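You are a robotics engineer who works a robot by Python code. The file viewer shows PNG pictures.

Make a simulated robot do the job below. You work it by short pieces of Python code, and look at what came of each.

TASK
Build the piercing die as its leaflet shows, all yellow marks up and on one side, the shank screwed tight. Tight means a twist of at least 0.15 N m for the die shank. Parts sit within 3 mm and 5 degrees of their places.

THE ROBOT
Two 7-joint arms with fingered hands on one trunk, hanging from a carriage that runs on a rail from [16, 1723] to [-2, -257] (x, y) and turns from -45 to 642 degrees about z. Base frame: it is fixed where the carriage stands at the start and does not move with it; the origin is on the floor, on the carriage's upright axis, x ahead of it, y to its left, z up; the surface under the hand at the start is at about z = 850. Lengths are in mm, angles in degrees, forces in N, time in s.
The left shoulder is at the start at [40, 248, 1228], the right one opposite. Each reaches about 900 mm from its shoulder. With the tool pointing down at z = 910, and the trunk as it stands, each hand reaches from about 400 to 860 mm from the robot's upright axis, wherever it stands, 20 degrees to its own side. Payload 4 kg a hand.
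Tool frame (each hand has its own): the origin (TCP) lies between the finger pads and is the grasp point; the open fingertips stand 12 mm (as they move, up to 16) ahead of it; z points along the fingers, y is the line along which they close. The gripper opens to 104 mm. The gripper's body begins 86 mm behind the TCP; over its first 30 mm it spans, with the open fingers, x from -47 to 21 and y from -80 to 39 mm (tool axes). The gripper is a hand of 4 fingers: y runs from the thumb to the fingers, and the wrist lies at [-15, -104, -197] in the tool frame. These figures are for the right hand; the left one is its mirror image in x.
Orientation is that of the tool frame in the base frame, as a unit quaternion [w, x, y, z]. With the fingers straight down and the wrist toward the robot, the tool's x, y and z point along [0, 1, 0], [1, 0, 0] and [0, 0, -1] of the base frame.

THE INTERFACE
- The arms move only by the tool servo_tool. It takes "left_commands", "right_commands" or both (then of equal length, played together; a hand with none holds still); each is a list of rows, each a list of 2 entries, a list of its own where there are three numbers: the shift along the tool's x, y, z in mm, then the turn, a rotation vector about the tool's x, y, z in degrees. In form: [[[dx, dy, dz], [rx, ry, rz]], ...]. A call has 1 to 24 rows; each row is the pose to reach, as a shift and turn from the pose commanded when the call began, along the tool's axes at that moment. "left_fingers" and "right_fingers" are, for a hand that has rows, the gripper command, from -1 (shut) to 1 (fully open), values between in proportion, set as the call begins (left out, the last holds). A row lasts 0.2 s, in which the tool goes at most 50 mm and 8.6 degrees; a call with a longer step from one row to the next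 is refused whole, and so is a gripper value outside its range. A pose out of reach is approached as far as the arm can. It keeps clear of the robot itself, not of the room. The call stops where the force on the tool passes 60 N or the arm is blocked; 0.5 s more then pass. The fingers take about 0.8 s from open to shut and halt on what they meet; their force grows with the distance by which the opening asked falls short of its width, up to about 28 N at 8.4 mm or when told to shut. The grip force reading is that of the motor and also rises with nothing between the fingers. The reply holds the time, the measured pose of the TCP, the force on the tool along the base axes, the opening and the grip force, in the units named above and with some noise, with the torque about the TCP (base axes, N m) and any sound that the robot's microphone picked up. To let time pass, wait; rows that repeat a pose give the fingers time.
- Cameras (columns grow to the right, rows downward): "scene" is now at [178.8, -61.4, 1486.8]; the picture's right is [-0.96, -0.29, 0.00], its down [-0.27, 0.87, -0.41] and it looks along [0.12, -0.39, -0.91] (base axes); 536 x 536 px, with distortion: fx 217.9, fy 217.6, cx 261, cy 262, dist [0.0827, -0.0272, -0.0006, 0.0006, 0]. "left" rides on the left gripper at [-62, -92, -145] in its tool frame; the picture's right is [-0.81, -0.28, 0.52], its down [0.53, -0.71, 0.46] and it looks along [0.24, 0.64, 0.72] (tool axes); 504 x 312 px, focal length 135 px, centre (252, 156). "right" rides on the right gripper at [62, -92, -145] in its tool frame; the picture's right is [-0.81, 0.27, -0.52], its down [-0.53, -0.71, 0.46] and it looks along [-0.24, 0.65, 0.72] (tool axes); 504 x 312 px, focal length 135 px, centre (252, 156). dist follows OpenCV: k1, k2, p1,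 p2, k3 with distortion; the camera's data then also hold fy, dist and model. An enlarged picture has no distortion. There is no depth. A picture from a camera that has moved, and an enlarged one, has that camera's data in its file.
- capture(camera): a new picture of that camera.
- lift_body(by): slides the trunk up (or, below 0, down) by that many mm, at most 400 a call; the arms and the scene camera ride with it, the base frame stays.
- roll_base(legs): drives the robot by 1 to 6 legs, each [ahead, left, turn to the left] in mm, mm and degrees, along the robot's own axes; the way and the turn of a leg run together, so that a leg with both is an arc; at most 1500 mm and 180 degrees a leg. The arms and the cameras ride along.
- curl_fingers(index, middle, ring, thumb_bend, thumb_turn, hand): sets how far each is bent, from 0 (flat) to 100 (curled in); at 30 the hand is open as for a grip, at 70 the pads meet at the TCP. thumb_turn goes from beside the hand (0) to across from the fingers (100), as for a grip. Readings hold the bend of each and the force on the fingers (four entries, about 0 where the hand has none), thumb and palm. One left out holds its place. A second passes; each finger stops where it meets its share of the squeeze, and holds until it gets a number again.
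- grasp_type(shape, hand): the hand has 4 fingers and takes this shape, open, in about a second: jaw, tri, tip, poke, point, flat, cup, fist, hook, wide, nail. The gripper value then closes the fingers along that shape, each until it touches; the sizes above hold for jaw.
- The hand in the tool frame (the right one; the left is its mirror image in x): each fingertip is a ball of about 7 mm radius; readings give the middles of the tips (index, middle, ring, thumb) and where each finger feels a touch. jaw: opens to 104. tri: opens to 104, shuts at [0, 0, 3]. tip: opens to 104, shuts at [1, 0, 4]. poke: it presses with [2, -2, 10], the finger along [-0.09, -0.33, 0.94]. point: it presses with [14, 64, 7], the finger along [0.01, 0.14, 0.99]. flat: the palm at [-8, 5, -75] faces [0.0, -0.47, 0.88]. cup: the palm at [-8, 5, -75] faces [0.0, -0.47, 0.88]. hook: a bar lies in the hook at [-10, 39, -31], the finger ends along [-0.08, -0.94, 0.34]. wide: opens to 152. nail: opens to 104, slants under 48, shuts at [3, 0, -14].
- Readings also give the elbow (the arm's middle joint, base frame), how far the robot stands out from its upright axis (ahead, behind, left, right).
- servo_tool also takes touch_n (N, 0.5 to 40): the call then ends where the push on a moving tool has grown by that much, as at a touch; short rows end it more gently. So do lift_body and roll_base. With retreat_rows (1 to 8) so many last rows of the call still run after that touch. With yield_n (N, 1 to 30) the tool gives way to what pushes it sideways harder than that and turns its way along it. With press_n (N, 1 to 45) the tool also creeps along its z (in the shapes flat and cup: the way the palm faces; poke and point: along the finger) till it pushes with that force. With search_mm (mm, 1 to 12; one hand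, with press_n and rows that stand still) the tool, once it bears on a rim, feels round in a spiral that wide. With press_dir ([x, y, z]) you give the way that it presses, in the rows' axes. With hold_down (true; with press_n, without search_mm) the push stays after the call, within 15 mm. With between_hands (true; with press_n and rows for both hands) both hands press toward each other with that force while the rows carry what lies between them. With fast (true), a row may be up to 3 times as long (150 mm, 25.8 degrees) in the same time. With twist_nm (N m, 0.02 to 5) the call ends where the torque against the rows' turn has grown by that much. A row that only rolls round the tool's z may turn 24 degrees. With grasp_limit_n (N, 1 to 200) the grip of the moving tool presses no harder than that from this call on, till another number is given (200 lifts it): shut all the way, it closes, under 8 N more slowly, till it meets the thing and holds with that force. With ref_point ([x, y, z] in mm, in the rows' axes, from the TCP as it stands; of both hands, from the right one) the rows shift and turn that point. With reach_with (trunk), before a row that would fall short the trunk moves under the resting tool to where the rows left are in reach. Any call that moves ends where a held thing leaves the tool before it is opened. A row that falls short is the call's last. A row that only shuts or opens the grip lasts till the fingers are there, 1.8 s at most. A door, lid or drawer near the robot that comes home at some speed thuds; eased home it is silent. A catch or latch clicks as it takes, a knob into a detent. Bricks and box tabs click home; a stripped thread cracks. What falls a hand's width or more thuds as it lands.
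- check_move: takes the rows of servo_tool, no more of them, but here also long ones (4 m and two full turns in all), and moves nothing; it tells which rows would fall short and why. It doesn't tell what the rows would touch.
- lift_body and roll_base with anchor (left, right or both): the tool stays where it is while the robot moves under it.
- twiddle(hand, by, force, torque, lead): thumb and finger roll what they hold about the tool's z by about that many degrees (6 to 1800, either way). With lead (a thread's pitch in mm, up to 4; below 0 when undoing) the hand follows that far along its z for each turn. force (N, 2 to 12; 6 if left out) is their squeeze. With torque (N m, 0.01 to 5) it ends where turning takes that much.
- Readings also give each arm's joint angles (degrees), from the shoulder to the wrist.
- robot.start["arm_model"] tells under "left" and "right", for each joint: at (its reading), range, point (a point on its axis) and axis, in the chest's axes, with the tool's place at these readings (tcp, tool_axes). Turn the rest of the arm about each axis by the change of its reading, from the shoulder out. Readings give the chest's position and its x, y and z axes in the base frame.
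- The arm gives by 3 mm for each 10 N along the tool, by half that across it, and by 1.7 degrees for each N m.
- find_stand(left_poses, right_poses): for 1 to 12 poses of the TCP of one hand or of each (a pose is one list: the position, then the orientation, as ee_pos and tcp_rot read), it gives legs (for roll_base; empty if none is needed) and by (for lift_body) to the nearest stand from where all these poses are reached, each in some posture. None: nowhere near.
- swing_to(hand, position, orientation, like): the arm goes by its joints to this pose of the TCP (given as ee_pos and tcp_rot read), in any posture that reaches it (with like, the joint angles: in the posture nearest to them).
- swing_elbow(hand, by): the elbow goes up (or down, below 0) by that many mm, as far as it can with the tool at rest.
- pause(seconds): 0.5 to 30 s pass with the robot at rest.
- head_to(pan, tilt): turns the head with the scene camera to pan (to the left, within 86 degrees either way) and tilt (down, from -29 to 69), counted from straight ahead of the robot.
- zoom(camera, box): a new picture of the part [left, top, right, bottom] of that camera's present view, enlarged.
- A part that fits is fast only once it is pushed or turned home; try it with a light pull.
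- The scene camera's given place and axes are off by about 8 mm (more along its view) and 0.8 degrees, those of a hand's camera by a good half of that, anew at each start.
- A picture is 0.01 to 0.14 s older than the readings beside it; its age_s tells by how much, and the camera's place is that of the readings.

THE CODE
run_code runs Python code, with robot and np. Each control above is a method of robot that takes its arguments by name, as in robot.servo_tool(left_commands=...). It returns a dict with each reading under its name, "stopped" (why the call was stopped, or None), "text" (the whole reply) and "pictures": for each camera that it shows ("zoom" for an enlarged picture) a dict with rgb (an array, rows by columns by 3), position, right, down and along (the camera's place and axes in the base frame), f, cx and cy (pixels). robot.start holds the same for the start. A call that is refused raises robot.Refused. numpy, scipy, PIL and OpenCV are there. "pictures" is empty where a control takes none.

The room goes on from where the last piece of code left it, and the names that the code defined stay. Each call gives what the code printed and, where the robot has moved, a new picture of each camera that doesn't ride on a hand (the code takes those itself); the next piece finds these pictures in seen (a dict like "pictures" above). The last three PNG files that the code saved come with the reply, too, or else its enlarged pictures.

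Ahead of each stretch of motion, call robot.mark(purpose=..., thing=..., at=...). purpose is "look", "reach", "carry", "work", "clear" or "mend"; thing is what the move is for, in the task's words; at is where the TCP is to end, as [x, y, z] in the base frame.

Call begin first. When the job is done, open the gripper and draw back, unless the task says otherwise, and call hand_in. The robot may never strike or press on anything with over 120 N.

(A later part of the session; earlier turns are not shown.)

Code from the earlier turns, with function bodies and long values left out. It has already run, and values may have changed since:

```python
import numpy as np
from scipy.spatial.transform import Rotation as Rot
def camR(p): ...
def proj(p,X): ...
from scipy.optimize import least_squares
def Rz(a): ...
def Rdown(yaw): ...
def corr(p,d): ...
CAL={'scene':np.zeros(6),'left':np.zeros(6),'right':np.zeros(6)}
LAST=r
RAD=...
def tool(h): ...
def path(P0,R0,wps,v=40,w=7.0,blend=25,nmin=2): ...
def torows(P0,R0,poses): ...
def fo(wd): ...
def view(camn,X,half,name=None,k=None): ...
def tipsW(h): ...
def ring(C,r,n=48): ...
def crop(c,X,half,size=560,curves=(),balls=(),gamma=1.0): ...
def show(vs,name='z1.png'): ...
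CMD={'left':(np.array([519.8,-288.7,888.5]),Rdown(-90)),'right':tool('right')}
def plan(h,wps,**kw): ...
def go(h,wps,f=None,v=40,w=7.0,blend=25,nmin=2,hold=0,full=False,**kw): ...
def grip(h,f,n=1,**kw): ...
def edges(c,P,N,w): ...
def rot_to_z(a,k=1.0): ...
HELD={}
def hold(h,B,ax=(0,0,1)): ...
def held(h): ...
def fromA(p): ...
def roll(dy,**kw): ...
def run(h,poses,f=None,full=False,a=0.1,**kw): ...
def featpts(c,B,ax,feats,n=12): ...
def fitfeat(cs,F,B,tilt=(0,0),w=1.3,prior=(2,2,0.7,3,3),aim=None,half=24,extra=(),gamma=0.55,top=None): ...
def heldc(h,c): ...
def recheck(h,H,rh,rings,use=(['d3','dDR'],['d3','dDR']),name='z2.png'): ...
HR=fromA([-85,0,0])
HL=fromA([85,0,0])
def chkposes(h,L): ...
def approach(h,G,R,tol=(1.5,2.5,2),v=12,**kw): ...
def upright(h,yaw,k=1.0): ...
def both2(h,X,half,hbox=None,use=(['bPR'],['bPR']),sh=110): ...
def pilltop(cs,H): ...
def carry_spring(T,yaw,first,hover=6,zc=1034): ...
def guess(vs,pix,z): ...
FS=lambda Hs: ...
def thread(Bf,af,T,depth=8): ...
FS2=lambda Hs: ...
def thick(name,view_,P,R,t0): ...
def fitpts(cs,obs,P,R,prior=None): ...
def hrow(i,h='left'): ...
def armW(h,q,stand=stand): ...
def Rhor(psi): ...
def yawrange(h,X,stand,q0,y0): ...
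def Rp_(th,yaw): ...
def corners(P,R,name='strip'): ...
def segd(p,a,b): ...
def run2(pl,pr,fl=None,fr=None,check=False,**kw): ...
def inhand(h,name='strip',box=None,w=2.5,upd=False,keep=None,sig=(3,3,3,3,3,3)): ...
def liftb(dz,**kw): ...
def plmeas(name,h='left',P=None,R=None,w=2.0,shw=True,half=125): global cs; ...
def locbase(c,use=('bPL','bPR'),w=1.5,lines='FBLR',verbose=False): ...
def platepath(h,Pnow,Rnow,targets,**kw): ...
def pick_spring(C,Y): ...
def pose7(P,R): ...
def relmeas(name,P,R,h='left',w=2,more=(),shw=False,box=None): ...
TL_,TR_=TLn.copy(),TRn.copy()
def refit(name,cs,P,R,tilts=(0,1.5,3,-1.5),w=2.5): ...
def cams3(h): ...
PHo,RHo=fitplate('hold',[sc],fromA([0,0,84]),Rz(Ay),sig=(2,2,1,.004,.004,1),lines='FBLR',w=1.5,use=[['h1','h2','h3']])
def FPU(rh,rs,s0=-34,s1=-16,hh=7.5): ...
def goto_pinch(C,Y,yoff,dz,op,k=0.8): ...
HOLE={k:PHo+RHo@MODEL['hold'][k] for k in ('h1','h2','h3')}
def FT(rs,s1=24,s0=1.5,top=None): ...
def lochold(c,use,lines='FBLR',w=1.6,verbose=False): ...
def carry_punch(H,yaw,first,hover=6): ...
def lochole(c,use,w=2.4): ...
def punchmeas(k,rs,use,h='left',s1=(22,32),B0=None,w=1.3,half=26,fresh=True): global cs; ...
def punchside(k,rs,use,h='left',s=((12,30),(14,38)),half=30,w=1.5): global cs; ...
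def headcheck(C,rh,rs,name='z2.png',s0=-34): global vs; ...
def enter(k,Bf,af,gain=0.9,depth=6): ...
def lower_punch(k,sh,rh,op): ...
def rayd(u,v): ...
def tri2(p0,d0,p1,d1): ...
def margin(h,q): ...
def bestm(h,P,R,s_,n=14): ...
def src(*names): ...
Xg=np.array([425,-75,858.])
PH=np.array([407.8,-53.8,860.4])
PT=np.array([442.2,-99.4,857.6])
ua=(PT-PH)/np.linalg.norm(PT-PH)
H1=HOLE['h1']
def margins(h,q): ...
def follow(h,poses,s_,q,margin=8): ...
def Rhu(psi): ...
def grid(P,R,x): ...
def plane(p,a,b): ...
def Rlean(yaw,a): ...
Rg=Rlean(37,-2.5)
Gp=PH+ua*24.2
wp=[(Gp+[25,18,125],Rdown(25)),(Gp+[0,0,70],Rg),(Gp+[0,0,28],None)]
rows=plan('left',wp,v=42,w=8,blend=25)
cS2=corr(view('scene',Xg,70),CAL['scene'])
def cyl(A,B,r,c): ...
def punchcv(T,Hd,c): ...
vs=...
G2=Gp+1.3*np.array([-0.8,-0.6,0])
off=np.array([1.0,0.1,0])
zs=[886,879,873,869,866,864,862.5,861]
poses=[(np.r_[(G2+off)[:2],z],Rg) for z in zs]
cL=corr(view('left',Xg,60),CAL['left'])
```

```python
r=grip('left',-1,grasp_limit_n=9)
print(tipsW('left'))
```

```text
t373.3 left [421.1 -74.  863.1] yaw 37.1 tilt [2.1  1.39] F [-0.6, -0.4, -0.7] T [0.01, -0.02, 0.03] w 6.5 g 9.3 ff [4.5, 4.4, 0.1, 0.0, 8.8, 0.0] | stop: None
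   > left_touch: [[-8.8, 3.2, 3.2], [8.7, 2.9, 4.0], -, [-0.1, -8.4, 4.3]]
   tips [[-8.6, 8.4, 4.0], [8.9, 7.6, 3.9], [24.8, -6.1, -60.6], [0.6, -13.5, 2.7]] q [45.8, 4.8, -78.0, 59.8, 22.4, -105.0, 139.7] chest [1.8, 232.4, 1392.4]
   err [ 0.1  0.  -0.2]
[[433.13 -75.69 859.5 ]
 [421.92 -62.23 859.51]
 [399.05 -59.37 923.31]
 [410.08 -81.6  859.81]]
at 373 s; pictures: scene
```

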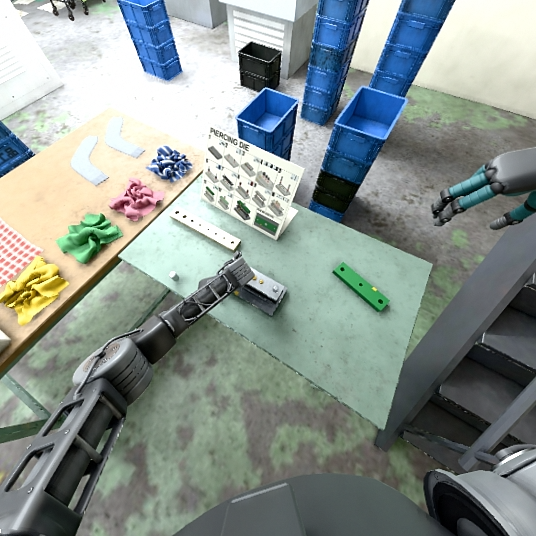

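```python
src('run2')
HELD['left']=(np.array([-33.0,-2.7,3.9]),np.array([1.0,0,0]))
psi=-100
Rf=Rhu(psi);Pf=H1+[0,0,9]-Rf@HELD['left'][0];print(Pf, np.abs(Rp_(-90,psi-90)-Rf).max())
from scipy.interpolate import PchipInterpolator as PCH
P0,R0=CMD['left']
def ss(x): x=np.clip(x,0,1);return x*x*(3-2*x)
def carrypath(n):
    t=np.arange(1,n+1)/n
    kt=[0,0.08,0.2,0.4,0.62,0.82,1.0]
    kp=np.array([P0,P0+[0,0,18],P0+[4,4,90],[415,-85,1040],[370,-130,1065],Pf+[3,4,42],Pf])
    Pp=PCH(kt,kp)(t)
    u=np.clip((t-0.08)/0.84,0,1);e=0.14
    s=np.where(u<e,u*u/(2*e),np.where(u>1-e,1-e-(1-u)**2/(2*e),u-e/2))/(1-e)
    out=[]
    for p,si in zip(Pp,s):
        R=Rp_(-90*ss((si-0.15)/0.85),37+(psi-90-37)*si)@Rot.from_euler('x',-2.5*(1-ss(si*3)),degrees=True).as_matrix()
        out.append((p,R))
    return out
def steps(P0,R0,poses):
    Ps=[P0]+[p for p,_ in poses];Rs=[R0]+[r for _,r in poses]
    return np.round([np.linalg.norm(Ps[i+1]-Ps[i]) for i in range(len(poses))]),np.round([np.degrees(Rot.from_matrix(Rs[i].T@Rs[i+1]).magnitude()) for i in range(len(poses))],1)
cp=carrypath(24);print(steps(P0,R0,cp))
print(robot.check_move(left_commands=torows(P0,R0,cp))['text'])
o=follow('left',cp,(232,-46.2,1392),np.array(LAST['left_joint angles']))
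for (q,e,m),(p,R) in zip(o,cp): print(q.round(),round(e,1),m,p.round(),'cam',(p+R@[-62,-92,-145]).round())
PRv=np.array([30,-335,975.]);RRv=Rdown(-15)
cam=dict(position=PRv+RRv@[62,-92,-145],right=RRv@[-0.81,0.27,-0.52],down=RRv@[-0.53,-0.71,0.46],along=RRv@[-0.24,0.65,0.72],f=135,cx=252,cy=156)
print(cam['position'],proj(cam,[H1,HL,HR,fromA([110,60,0]),fromA([-110,-60,0])]))
pr=path(*CMD['right'],[(PRv,RRv)],v=20,w=4,nmin=24);print(len(pr))
print(robot.check_move(right_commands=torows(*CMD['right'],pr))['text'])
```

```text
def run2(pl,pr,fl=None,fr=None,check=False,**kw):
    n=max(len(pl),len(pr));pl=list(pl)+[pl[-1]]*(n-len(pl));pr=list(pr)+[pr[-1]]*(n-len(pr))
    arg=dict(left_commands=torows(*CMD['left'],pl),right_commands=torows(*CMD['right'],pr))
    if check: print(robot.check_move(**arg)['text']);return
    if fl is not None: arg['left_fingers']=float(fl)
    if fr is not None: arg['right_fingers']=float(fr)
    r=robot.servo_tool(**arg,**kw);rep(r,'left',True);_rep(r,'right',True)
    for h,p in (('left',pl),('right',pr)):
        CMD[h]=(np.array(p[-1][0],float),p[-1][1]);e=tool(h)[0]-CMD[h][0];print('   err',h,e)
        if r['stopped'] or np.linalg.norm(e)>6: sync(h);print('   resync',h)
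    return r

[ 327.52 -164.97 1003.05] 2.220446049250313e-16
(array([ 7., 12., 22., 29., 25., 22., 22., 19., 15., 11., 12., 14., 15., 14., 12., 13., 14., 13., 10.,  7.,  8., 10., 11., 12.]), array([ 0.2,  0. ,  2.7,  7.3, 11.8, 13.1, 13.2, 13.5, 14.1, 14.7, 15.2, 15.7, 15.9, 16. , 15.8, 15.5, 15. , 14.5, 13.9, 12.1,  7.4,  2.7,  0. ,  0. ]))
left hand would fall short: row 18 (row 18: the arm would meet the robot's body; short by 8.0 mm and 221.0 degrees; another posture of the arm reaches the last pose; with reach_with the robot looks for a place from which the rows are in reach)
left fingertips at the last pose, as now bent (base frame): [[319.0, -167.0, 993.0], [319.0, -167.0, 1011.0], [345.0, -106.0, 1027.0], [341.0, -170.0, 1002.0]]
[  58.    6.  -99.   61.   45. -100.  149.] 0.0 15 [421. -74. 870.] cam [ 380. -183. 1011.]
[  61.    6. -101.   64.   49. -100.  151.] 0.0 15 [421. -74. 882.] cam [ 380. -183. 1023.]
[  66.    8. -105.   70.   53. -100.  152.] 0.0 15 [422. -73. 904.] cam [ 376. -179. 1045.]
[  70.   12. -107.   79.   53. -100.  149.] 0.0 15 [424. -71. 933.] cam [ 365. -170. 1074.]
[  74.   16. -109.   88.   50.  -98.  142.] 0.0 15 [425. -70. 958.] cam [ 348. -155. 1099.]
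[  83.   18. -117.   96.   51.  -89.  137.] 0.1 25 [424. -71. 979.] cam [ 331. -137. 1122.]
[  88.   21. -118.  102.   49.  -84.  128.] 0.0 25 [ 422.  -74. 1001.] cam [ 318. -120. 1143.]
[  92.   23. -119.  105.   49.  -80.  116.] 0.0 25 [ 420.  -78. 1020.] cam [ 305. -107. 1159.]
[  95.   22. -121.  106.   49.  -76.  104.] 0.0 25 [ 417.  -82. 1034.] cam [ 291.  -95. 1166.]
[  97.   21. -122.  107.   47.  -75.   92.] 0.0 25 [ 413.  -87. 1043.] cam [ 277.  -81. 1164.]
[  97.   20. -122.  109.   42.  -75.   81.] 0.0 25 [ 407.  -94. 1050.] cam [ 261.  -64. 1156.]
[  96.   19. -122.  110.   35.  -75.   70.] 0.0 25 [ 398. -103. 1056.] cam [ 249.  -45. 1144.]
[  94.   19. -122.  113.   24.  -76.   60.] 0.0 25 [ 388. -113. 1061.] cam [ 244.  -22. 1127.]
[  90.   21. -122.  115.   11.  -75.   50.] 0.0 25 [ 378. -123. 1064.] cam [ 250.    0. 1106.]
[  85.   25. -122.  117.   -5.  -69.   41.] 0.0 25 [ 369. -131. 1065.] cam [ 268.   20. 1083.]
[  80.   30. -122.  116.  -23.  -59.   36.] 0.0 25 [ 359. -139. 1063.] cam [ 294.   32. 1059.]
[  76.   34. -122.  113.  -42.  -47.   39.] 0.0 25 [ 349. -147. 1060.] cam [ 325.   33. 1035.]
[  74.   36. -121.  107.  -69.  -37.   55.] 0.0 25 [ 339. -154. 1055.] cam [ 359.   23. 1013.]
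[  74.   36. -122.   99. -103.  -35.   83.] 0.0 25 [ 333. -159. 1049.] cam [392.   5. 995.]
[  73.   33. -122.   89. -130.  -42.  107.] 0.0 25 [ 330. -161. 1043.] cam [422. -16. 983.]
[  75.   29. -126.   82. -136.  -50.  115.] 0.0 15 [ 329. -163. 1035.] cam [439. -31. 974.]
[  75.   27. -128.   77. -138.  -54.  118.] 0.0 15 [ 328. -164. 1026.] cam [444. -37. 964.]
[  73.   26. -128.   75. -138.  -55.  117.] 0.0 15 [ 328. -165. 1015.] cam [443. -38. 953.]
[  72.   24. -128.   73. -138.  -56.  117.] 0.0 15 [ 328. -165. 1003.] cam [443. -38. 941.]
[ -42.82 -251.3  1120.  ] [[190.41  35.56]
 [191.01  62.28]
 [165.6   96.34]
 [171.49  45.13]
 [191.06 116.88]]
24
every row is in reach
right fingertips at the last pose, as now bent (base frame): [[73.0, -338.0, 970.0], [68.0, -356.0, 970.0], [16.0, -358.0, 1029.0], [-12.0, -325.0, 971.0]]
at 373 s; pictures: scene
```

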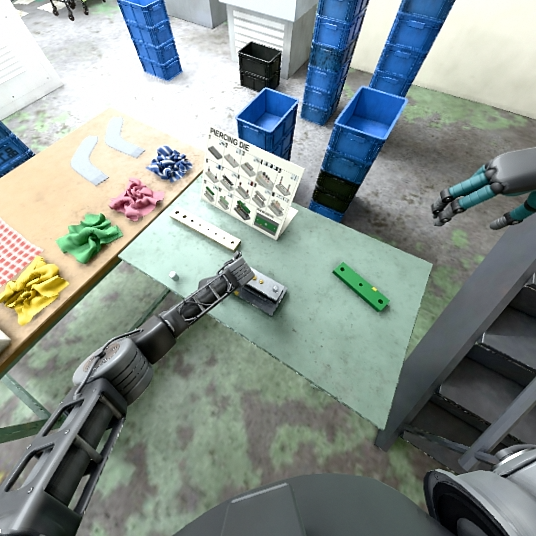

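```python
def torows(P0,R0,poses):
    out=[];prev=np.zeros(3)
    for P,R in poses:
        rv=np.degrees(Rot.from_matrix(R0.T@R).as_rotvec());n=np.linalg.norm(rv)
        if n>90:
            alt=rv*(n-360)/n
            if np.linalg.norm(alt-prev)<np.linalg.norm(rv-prev): rv=alt
        prev=rv;out.append([[float(x) for x in R0.T@(P-P0)],[float(x) for x in rv]])
    return out
print(robot.check_move(left_commands=torows(P0,R0,cp))['text'])
for ps in (-100,-95,-105):
    psi=ps;Rf=Rhu(psi);Pf=H1+[0,0,9]-Rf@HELD['left'][0]
    c2=carrypath(22)+[(Pf-[0,0,12],Rf),(Pf-[0,0,24],Rf)]
    print(ps,robot.check_move(left_commands=torows(P0,R0,c2))['text'])
psi=-100;Rf=Rhu(psi);Pf=H1+[0,0,9]-Rf@HELD['left'][0]
```

```text
every row is in reach
left fingertips at the last pose, as now bent (base frame): [[319.0, -167.0, 993.0], [319.0, -167.0, 1011.0], [345.0, -106.0, 1027.0], [341.0, -170.0, 1002.0]]
-100 every row is in reach
left fingertips at the last pose, as now bent (base frame): [[319.0, -167.0, 969.0], [319.0, -167.0, 987.0], [345.0, -106.0, 1003.0], [341.0, -170.0, 978.0]]
-95 every row is in reach
left fingertips at the last pose, as now bent (base frame): [[319.0, -168.0, 969.0], [319.0, -168.0, 987.0], [339.0, -105.0, 1003.0], [341.0, -169.0, 978.0]]
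-105 every row is in reach
left fingertips at the last pose, as now bent (base frame): [[319.0, -166.0, 969.0], [319.0, -166.0, 987.0], [350.0, -107.0, 1003.0], [341.0, -171.0, 978.0]]
at 373 s; pictures: scene
```

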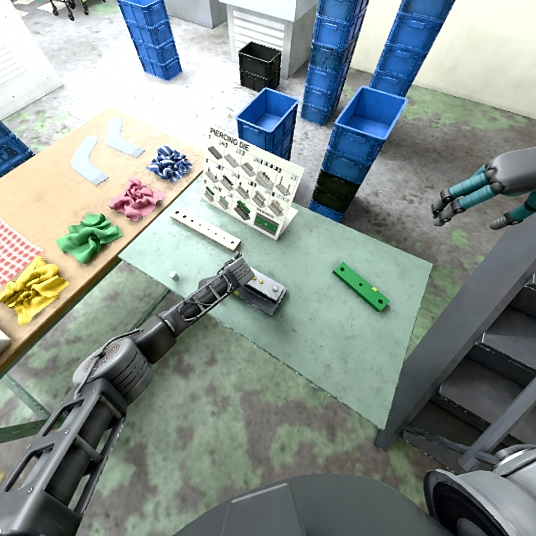

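```python
w1=[(P0+[0,0,45],R0),(P0+[4,4,110],Rp_(0,12)),([422,-75,1012],Rp_(-8,-35)),([410,-90,1048],Rp_(-38,-90))]
pl=path(P0,R0,w1,v=30,w=7.6,blend=20);print(len(pl),steps(P0,R0,pl))
pr=path(*CMD['right'],[(PRv,RRv)],v=25,w=4,nmin=len(pl));print(len(pr))
w2=[([378,-123,1064],Rp_(-62,-125)),([345,-150,1058],Rp_(-82,-162)),(Pf+[1,1,34],Rf),(Pf,Rf)]
pl2=path(*pl[-1],w2,v=22,w=7.6,blend=14);print(len(pl2),steps(*pl[-1],pl2))
run2(pl,pr,check=True)
print(robot.check_move(left_commands=torows(P0,R0,(pl+pl2)[1::2][-24:]))['text'])
assert len(pl)<=24 and len(pr)<=24
robot.mark(purpose='mend',thing='large punch, carried to its hole in the holder',at=[float(v) for v in Pf])
r=run2(pl,pr)
B,a=held('left')
cs=[corr(view(n,B+a*25,55),CAL[n]) for n in ('left','scene','right')]
show([crop(c,B+a*25,45,size=640,curves=punchcv(B,B+a*57.3,c),gamma=0.8) for c in cs])
```

```text
21 (array([11., 24., 24., 20., 20., 14.,  7.,  6.,  6.,  6.,  6.,  6.,  5.,  5.,  5.,  5.,  5.,  5.,  5.,  4.,  1.]), array([0. , 0.5, 4.8, 7.6, 7.6, 7.6, 7.6, 7.6, 7.6, 7.6, 7.6, 7.5, 7.6, 7.6, 7.6, 7.6, 7.6, 7.6, 7.6, 5.5, 2.1]))
21
19 (array([ 3.,  7.,  8.,  8.,  8.,  8.,  8.,  7.,  7.,  7.,  7.,  7.,  7.,  8.,  8.,  8., 15., 15.,  6.]), array([2.6, 6. , 7.3, 7.3, 7.3, 7.3, 7.2, 7.3, 7.3, 7.3, 7.3, 7.3, 7.2, 7.3, 7.3, 7. , 3.1, 0. , 0. ]))
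every row is in reach
left fingertips at the last pose, as now bent (base frame): [[406.0, -98.0, 1038.0], [420.0, -98.0, 1049.0], [393.0, -84.0, 1111.0], [413.0, -76.0, 1045.0]]
right fingertips at the last pose, as now bent (base frame): [[73.0, -338.0, 970.0], [68.0, -356.0, 970.0], [16.0, -358.0, 1029.0], [-12.0, -325.0, 971.0]]
every row is in reach
left fingertips at the last pose, as now bent (base frame): [[319.0, -167.0, 993.0], [319.0, -167.0, 1011.0], [345.0, -106.0, 1027.0], [341.0, -170.0, 1002.0]]
t378.1 left [ 410.6  -89.5 1046.7] yaw -90.2 tilt [35.04 -0.07] F [-0.5, -0.2, -0.4] T [-0.04, -0.04, -0.02] w 4.5 g 9.6 ff [4.5, 4.0, 0.1, 0.0, 8.3, 0.0] | stop: None
   > left_touch: [[-9.3, 2.7, 4.3], [8.8, 2.6, 5.0], -, [0.1, -8.5, 5.0]]
   tips [[-8.6, 8.4, 4.0], [9.2, 7.7, 5.7], [24.2, -3.6, -66.2], [0.1, -12.9, 3.4]] q [76.5, 33.1, -106.0, 115.6, 16.1, -74.3, 45.3] chest [2.0, 232.4, 1392.4]
t378.1 right [  28.7 -334.7  972.3] yaw -14.8 tilt [ 0.23 -0.11] F [0.0, -0.3, 1.1] T [-0.01, -0.03, 0.02] w 69.3 g 0.1 ff [0.0, 0.1, 0.0, 0.0, 0.1, 0.1] | stop: None
   > left_touch: [[-9.3, 2.7, 4.3], [8.8, 2.6, 5.0], -, [0.1, -8.5, 5.0]]
   tips [[8.8, 41.7, 3.9], [-9.1, 41.8, 3.5], [-24.4, -7.4, -54.4], [-0.9, -43.4, 2.8]] q [-58.2, 101.2, 16.4, 113.0, 66.5, -12.1, 13.3] chest [2.0, 232.4, 1392.4]
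   err left [ 0.6  0.5 -1.3]
   err right [-1.3  0.3 -2.7]
at 378 s; pictures: scene, z1.png
```

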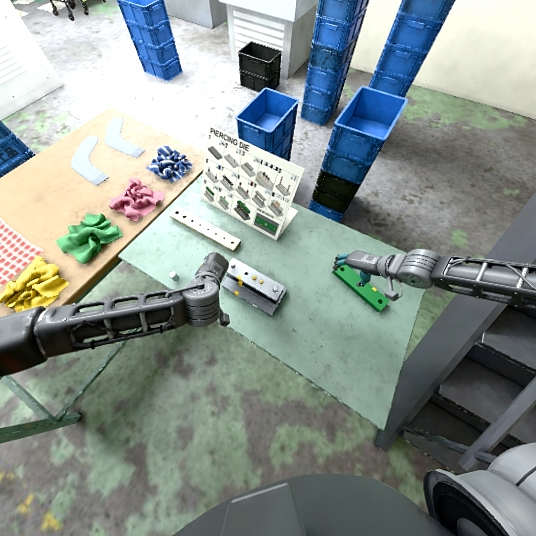

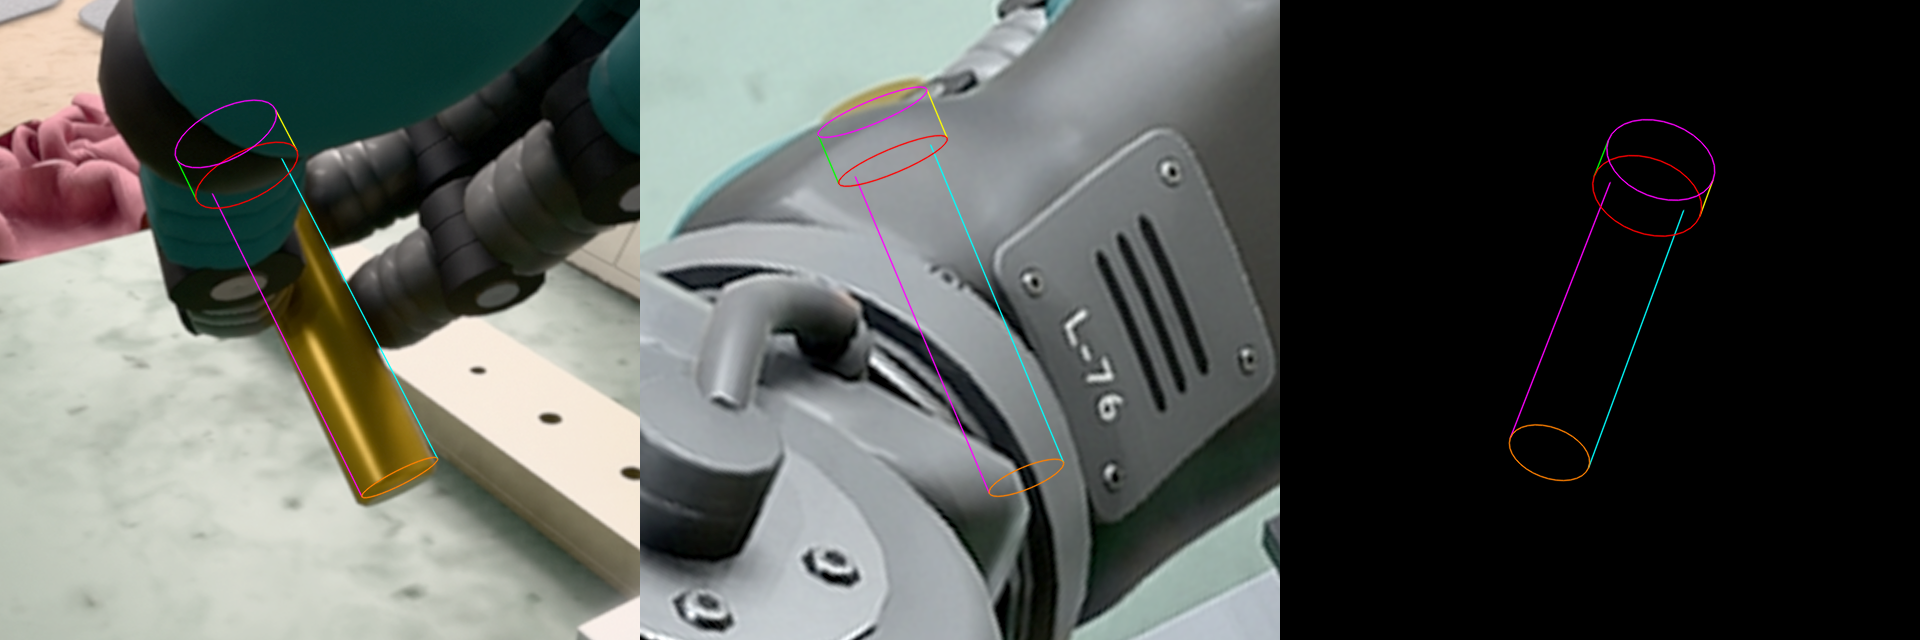

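```python
print(LAST['right_elbow'])
HELD['left']=(np.array([-33.6,-2.8,4.3]),np.array([1.0,0,0]))
Pf=H1+[0,0,9.5]-Rf@HELD['left'][0]
w2=[([378,-123,1064],Rp_(-62,-125)),([345,-150,1058],Rp_(-82,-162)),(Pf+[1,1,34],Rf),(Pf,Rf)]
pl2=path(*CMD['left'],w2,v=22,w=7.6,blend=14)
t=robot.check_move(left_commands=torows(*CMD['left'],pl2))['text'];print(t);assert t.startswith('every')
r=run('left',pl2,full=True,a=0)
B,a=held('left');print(B,a)
rawL=corr(view('left',H1+[0,0,12],125),CAL['left']);rawR=corr(view('right',H1+[0,0,10],110),CAL['right'])
hc=[ring(H1,6.1),ring(HOLE['h2']+[0,0,7.5],6.7),ring(HOLE['h3']+[0,0,7.5],5.2),ring(np.r_[HL[:2],984.1],8),ring(np.r_[HR[:2],984.1],8)]
cor=PHo+np.array([[105,28,0],[105,-28,0],[-105,-28,0],[-105,28,0],[105,28,0],[105,28,-14],[-105,28,-14],[-105,28,0]])@RHo.T
show([crop(c,H1+[0,0,12],hf,size=950,curves=punchcv(B,B+a*57.3,c)+hc+[cor],gamma=0.8) for c,hf in ((rawL,100),(rawR,90))])
show([crop(c,H1+[0,0,16],32,size=900,curves=punchcv(B,B+a*57.3,c)+hc+[cor],gamma=0.8) for c in (rawL,rawR)],'z2.png')
```

```text
[-327.3, -242.5, 1405.9]
every row is in reach
left fingertips at the last pose, as now bent (base frame): [[319.0, -167.0, 994.0], [319.0, -168.0, 1012.0], [344.0, -100.0, 1028.0], [340.0, -170.0, 1003.0]]
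t382.5 left [ 326.2 -162.8 1001. ] yaw 169.8 tilt [-10.1 -56.4] F [-0.4, -0.5, -0.6] T [-0.01, -0.04, 0.03] w 4.2 g 8.8 ff [4.4, 4.0, 0.0, 0.0, 8.2, 0.0] | stop: None
   > left_touch: [[-8.0, 3.1, 4.8], [8.3, 2.4, 4.6], -, [-0.5, -7.6, 5.4]]
   tips [[-8.6, 8.4, 4.0], [9.2, 7.7, 5.7], [24.2, -3.6, -66.2], [0.1, -12.9, 3.4]] q [74.7, 22.7, -133.0, 73.4, -132.8, -57.8, 114.6] chest [2.3, 232.4, 1392.1]
   err [-1.3   1.75 -3.15]
[ 328.17 -167.42  967.38] [ 0. -0.  1.]
at 382 s; pictures: scene, z1.png, z2.png
```

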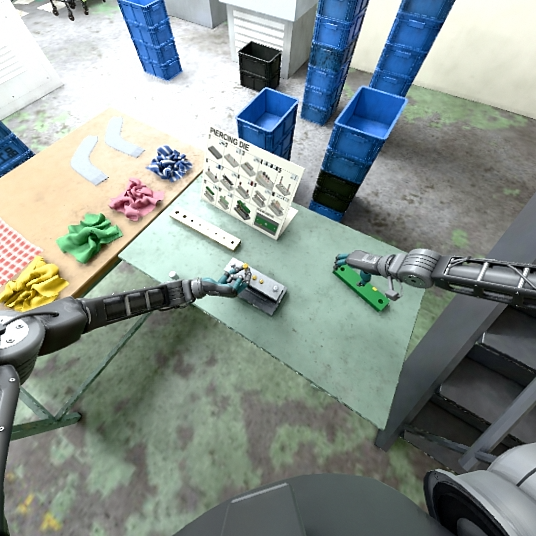

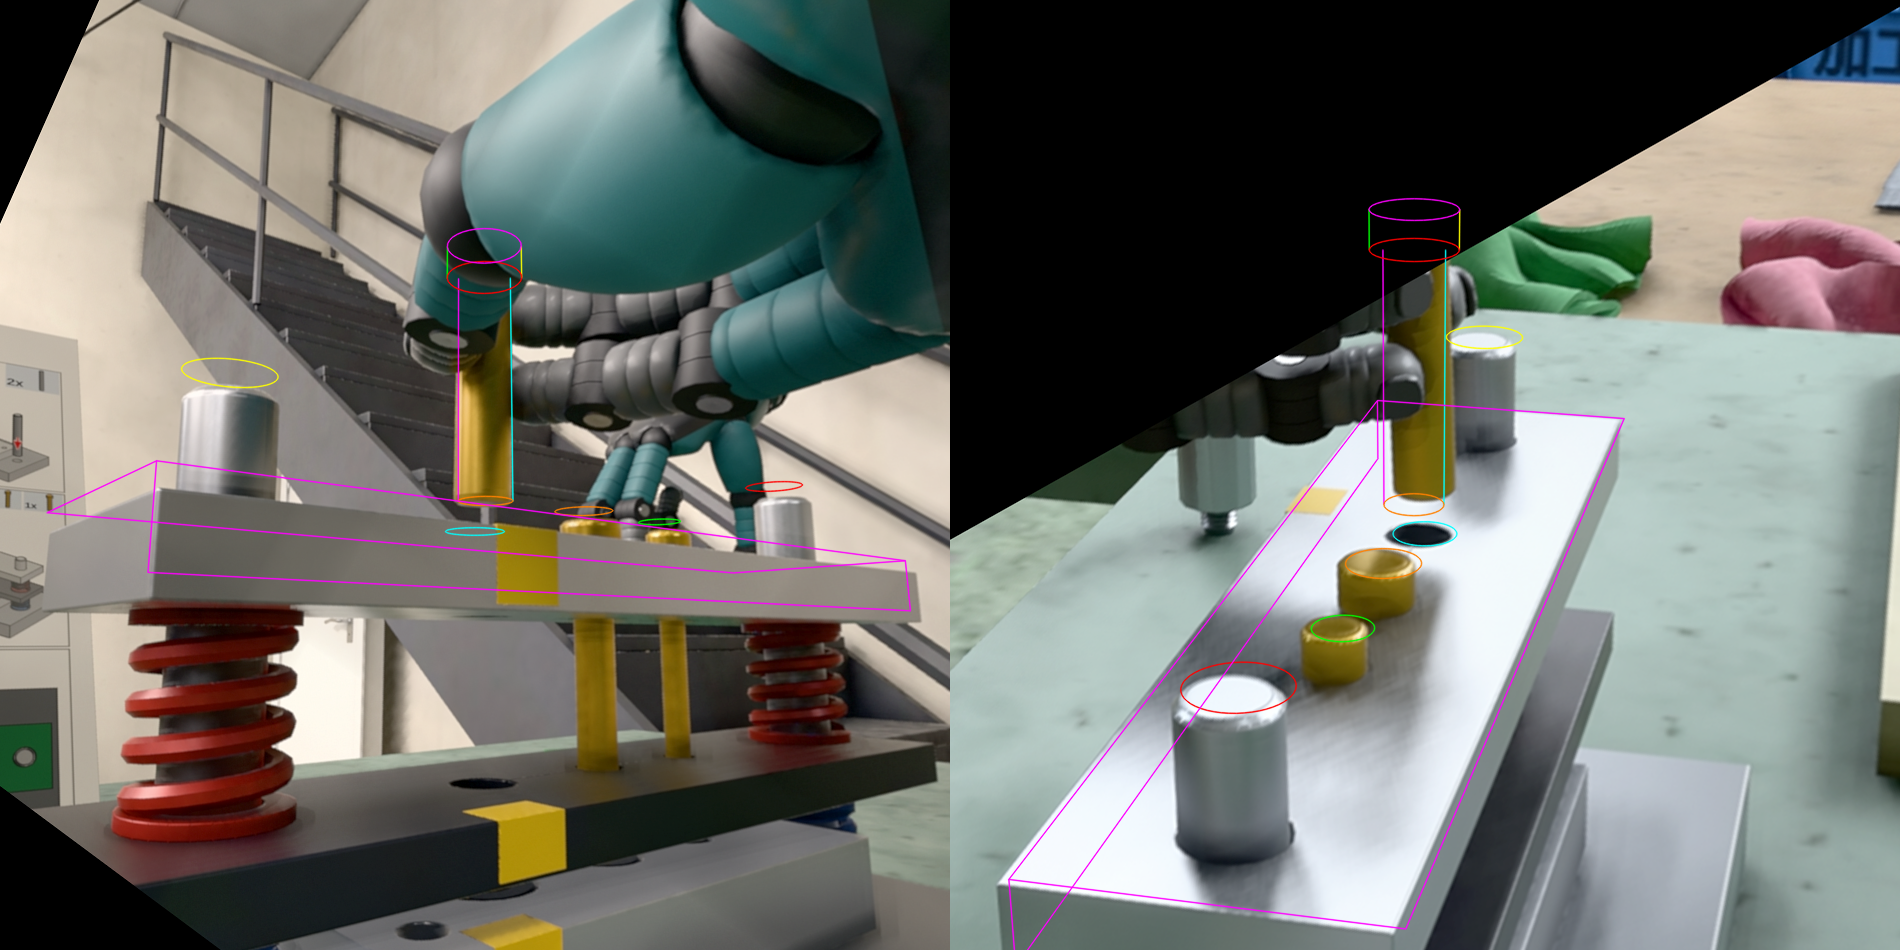

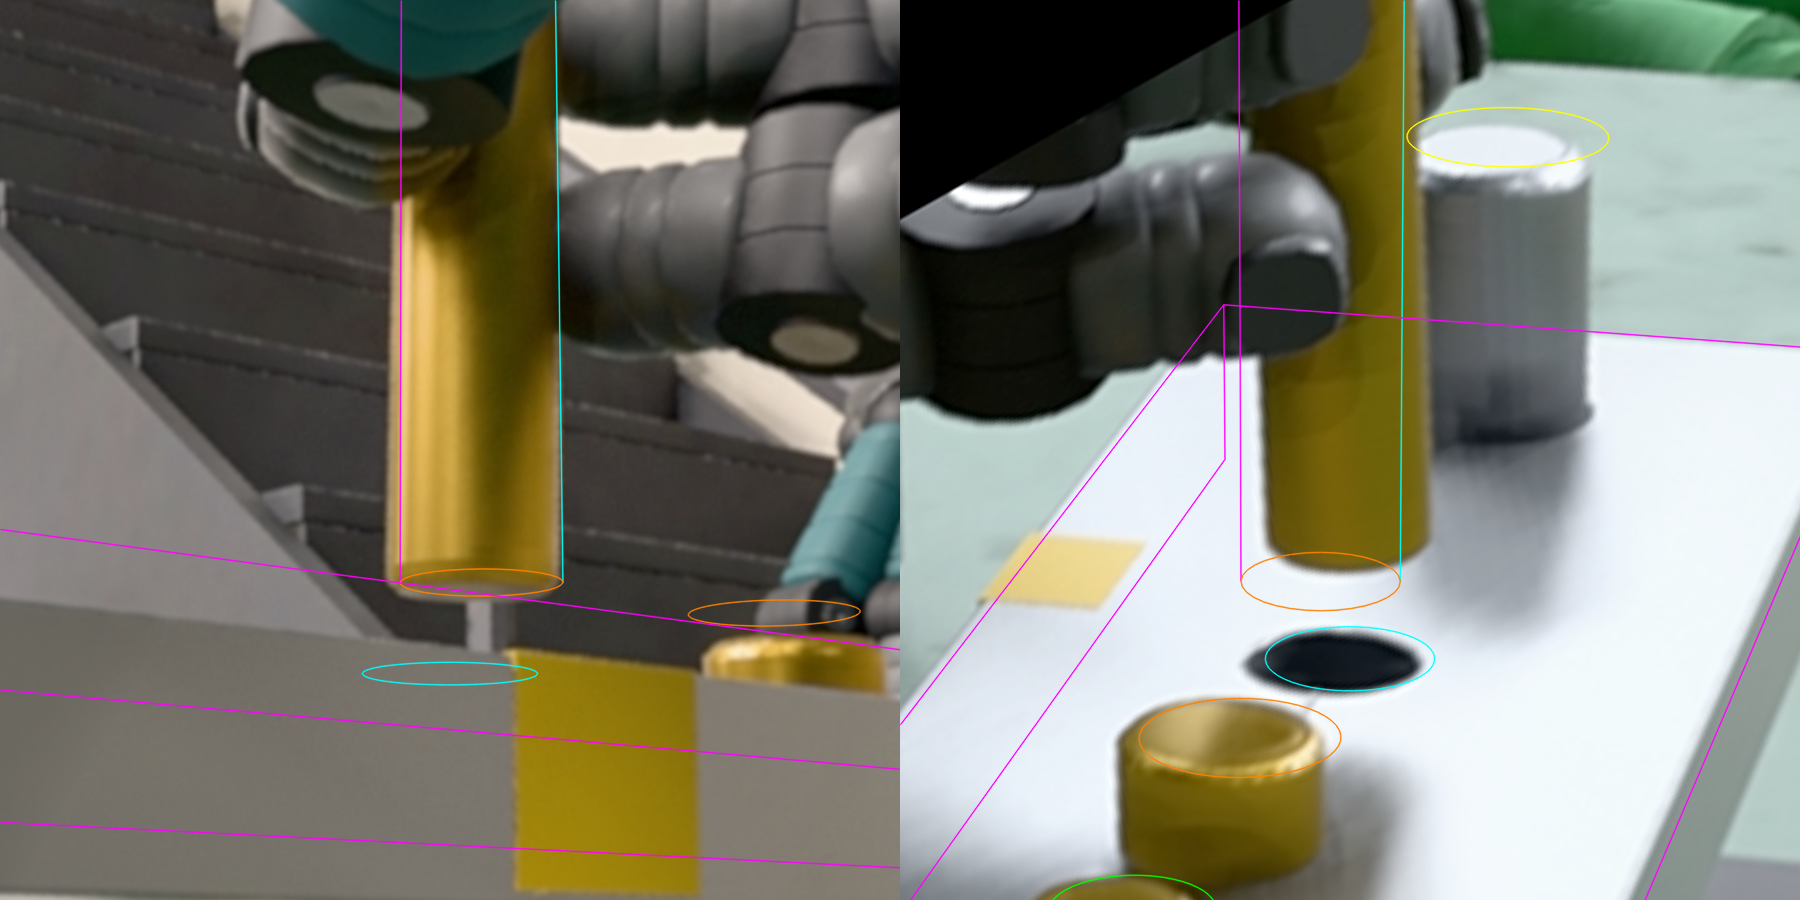

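```python
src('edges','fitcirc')
def holderfeats(c):
    F=[]
    def line(a,b,nrm,n=10):
        a=PHo+RHo@np.array(a,float);b=PHo+RHo@np.array(b,float);t=(b-a)/np.linalg.norm(b-a)
        P=a+np.linspace(0,1,n)[:,None]*(b-a);N=np.cross(t,P-c['position']);N/=np.linalg.norm(N,axis=1)[:,None];N*=np.sign(N@(RHo@np.array(nrm,float)))[:,None]
        F.append((P,N,np.tile(t,(n,1))))
    line((70,28,0),(50,28,0),(0,0,1));line((25,28,0),(-5,28,0),(0,0,1),6);line((-70,28,0),(-100,28,0),(0,0,1),6)
    line((100,28,-14),(-100,28,-14),(0,0,-1),16)
    line((105,25,0),(105,-25,0),(0,0,1))
    line((105,-28,-2),(105,-28,-12),(1,0,0),6);line((105,28,-2),(105,28,-12),(1,0,0),6);line((-105,28,-2),(-105,28,-12),(-1,0,0),6)
    for C,r_,z0,z1 in ((HL,7.85,968,979),(HR,7.85,968,979),(HOLE['h2'],RS2,925,943),(HOLE['h3'],RS3,925,943)):
        P,N,T,I=featpts(c,np.r_[C[:2],0.],np.array([0,0,1.]),[('side',1,r_,z0,z1),('side',-1,r_,z0,z1)],n=8)
        F.append((P[I==0],N[I==0],T[I==0]));F.append((P[I==1],N[I==1],T[I==1]))
    return F
RS2,RS3=4.7,3.2
print(RAD, HL,HR,TL_,TR_)
def regcam(c,featf,d0,ws=(1.6,1.0,0.7),sig=(3,3,3,.5,.5,.5)):
    d=np.array(d0,float)
    def mk(d):
        q=dict(c);q['position']=c['position']+d[:3];Q=Rot.from_rotvec(np.radians(d[3:])).as_matrix()
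        q['right'],q['down'],q['along']=(Q@camR(c)).T;return q,Q
    for w in ws:
        q,Q=mk(d);F=featf(q);P,N,T=[np.vstack([f[i] for f in F]) for i in range(3)];I=np.concatenate([[i]*len(f[0]) for i,f in enumerate(F)])
        E,ok=edges(q,P,N,w);dirs=(E-q['position'])@Q
        def g(d):
            q,Q=mk(d);nn=np.cross(dirs@Q.T,T);nn/=np.linalg.norm(nn,axis=1)[:,None];nn*=np.sign((nn*N).sum(1))[:,None]
            return -((P-q['position'])*nn).sum(1)
        def h(d):
            o=g(d)[ok]/0.25;return np.r_[np.sign(o)*np.sqrt(np.log1p(o**2)),d/np.array(sig)]
        d=least_squares(h,d).x
    e=g(d);print('cam shift',d.round(2),'res',[round(float(np.median(e[(I==i)&ok])),2) if ((I==i)&ok).any() else None for i in range(len(F))])
    return mk(d)[0],d
cL,dL=regcam(rawL,holderfeats,[0.8,-0.6,3.4,0,0,0])
show([crop(cL,H1+[0,0,0],90,size=1500,curves=[f[0] for f in holderfeats(cL)]+hc+[cor],gamma=0.8)])
```

```text
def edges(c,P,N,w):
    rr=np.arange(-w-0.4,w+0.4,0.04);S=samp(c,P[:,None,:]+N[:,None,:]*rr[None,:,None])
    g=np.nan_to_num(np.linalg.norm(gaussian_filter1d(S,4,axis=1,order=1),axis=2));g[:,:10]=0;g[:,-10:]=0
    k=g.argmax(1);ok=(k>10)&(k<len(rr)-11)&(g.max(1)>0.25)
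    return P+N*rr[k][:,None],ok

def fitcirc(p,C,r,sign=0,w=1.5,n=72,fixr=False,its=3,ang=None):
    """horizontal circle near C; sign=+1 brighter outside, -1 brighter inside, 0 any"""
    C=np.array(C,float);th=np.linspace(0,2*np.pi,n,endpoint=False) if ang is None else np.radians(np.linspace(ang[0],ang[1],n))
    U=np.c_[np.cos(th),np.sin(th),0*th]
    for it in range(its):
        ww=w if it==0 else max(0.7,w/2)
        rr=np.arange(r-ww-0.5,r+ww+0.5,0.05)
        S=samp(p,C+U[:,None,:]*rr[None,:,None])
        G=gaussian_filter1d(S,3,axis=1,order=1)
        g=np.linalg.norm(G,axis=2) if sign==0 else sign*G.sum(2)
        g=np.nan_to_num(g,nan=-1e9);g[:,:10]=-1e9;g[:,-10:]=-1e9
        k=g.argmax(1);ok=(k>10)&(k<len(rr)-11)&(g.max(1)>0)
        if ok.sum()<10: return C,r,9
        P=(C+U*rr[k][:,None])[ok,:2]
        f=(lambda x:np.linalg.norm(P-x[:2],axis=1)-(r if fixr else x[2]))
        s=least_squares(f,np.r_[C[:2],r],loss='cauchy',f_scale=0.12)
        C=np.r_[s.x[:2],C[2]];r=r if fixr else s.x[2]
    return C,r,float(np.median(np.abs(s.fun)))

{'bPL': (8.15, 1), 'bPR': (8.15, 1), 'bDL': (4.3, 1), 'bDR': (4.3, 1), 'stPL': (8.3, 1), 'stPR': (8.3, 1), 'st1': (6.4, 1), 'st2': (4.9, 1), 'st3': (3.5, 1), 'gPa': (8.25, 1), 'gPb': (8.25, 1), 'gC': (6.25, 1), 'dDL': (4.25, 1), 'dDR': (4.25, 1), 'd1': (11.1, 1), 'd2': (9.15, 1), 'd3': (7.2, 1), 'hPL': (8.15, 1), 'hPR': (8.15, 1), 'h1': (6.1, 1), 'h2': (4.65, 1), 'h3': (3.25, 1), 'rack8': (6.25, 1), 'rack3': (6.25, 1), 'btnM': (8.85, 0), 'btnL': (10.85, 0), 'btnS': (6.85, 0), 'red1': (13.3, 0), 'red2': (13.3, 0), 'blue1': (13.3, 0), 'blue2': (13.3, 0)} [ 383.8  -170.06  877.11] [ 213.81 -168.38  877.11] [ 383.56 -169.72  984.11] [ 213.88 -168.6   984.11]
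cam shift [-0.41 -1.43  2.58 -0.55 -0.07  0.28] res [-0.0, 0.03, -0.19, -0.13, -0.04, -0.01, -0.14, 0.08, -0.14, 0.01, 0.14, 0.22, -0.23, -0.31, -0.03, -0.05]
at 382 s; pictures: z1.png
```

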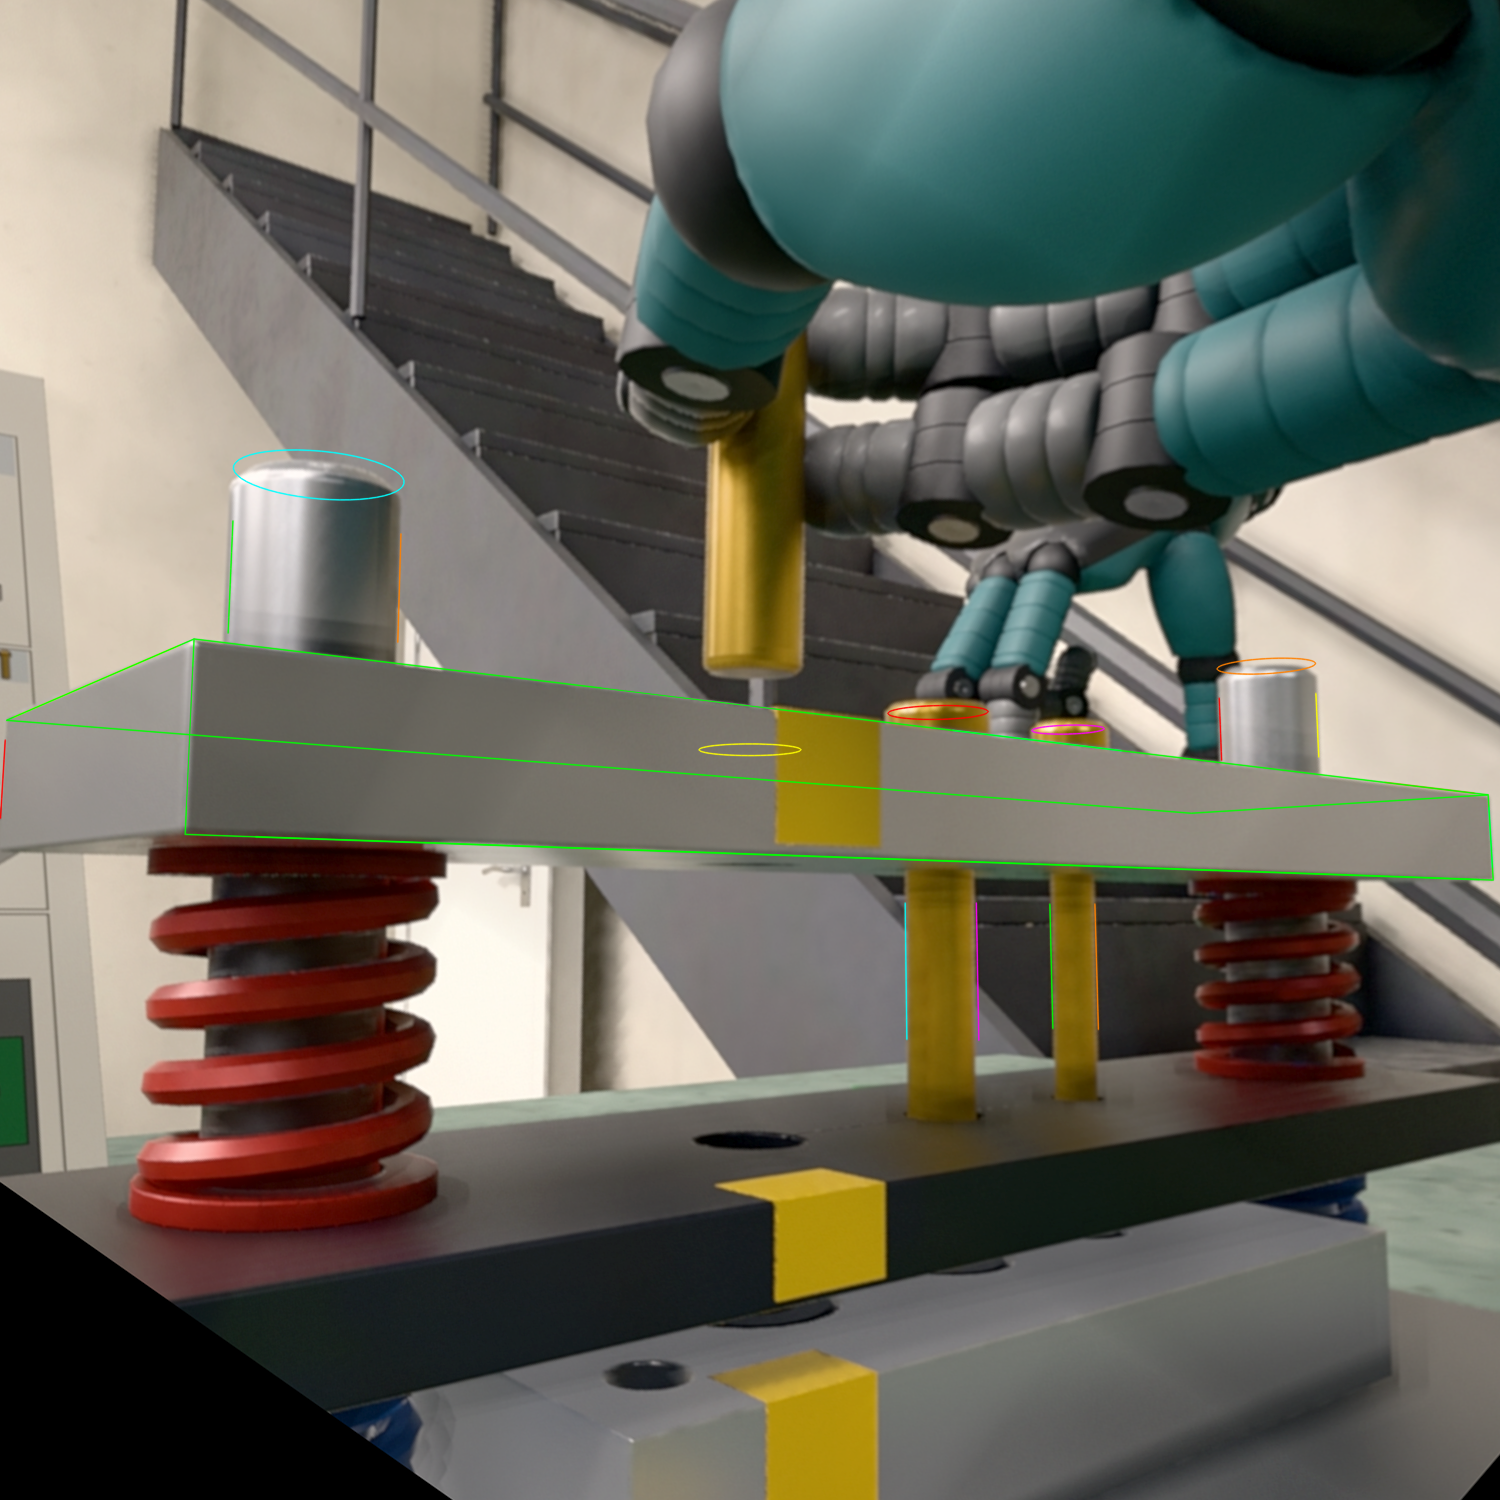

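```python
cR=lochole(rawR,['h1'])
cs=[cL,cR]
Bf,af=fitfeat(cs,[[('arc',0.6,5.7,110,250),('side',1,5.85,1.5,24),('side',-1,5.85,1.5,24)],[('arc',0.6,5.6,-70,70),('side',1,5.7,1.5,14),('side',-1,5.7,1.5,14)]],H1+[-0.9,-0.8,9],w=1.5,prior=(2,2,2,3,3),aim=H1+[0,0,14],half=24,extra=[ring(H1,6.1)])
print('tip-hole',Bf-H1,af)
```

```text
right h1 [-1.13  0.93] r 6.14 e 0.13
fit bottom [ 328.51 -170.51  970.15] tilt [-0.7   1.77] moved [-0.1  -0.43  0.09] n [24, 32] med 0.08
tip-hole [-1.   -1.23  9.09] [-0.01  0.03  1.  ]
at 382 s; pictures: z1.png
```

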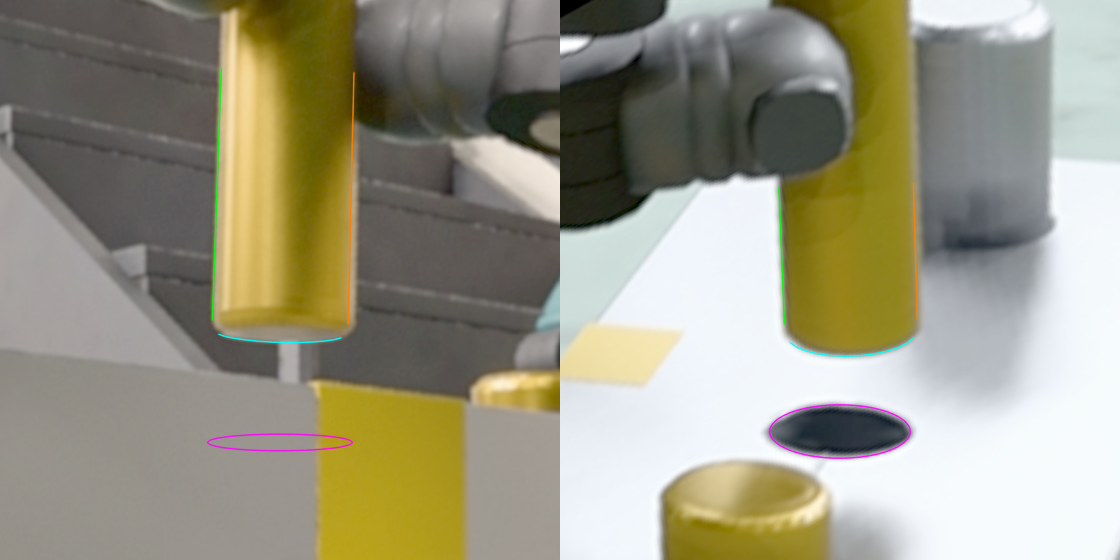

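```python
robot.mark(purpose='mend',thing='large punch, into its hole in the holder',at=[float(v) for v in Pf-[0,0,23]])
hold('left',Bf,af);z0=tool('left')[0][2]
Q=rot_to_z(af,0.9);d=(H1-Bf)*[0.9,0.9,0]
tg=[(Bf+d+[0,0,-3],Q)]+[(np.r_[(Bf+d)[:2],H1[2]+z],Q) for z in (3,0.5,-2.5,-6,-9.5,-13)]
r=platepath('left',Bf,np.eye(3),tg,touch_n=1.8,full=True)
print(held('left'),tool('left')[0][2]-z0)
rawL=corr(view('left',H1+[0,0,12],125),CAL['left']);rawR=corr(view('right',H1+[0,0,10],60),CAL['right'])
show([crop(c,H1+[0,0,5],45,size=800,gamma=0.8) for c in (rawL,rawR)])
```

```text
t384.1 left [ 328.3 -163.5  992.9] yaw 169.9 tilt [-10.06 -56.39] F [0.0, -0.4, 1.0] T [-0.02, 0.0, -0.01] w 4.2 g 8.8 ff [4.5, 4.2, 0.1, 0.1, 8.2, 0.1] | stop: stopped in row 6 (left hand): the force on the tool changed by as much as was asked; the commanded pose now lies on the row's line, as far along as the tool got
   > left_touch: [[-8.9, 3.4, 5.3], [9.9, 3.7, 4.9], -, [-0.1, -8.1, 4.7]]
   > stopped in row 6 (left hand): the force on the tool changed by as much as was asked; the commanded pose now lies on the row's line, as far along as the tool got
   tips [[-8.6, 8.4, 4.0], [9.2, 7.7, 5.7], [24.2, -3.6, -66.2], [0.1, -12.9, 3.4]] q [73.9, 21.8, -133.5, 71.3, -132.8, -58.7, 116.4] chest [2.3, 232.3, 1392.0]
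   (resync, err [-0.43  0.81 10.61] )
(array([ 330.21, -170.52,  961.86]), array([0.  , 0.01, 1.  ])) -8.100000000000023
at 384 s; pictures: scene, z1.png
```

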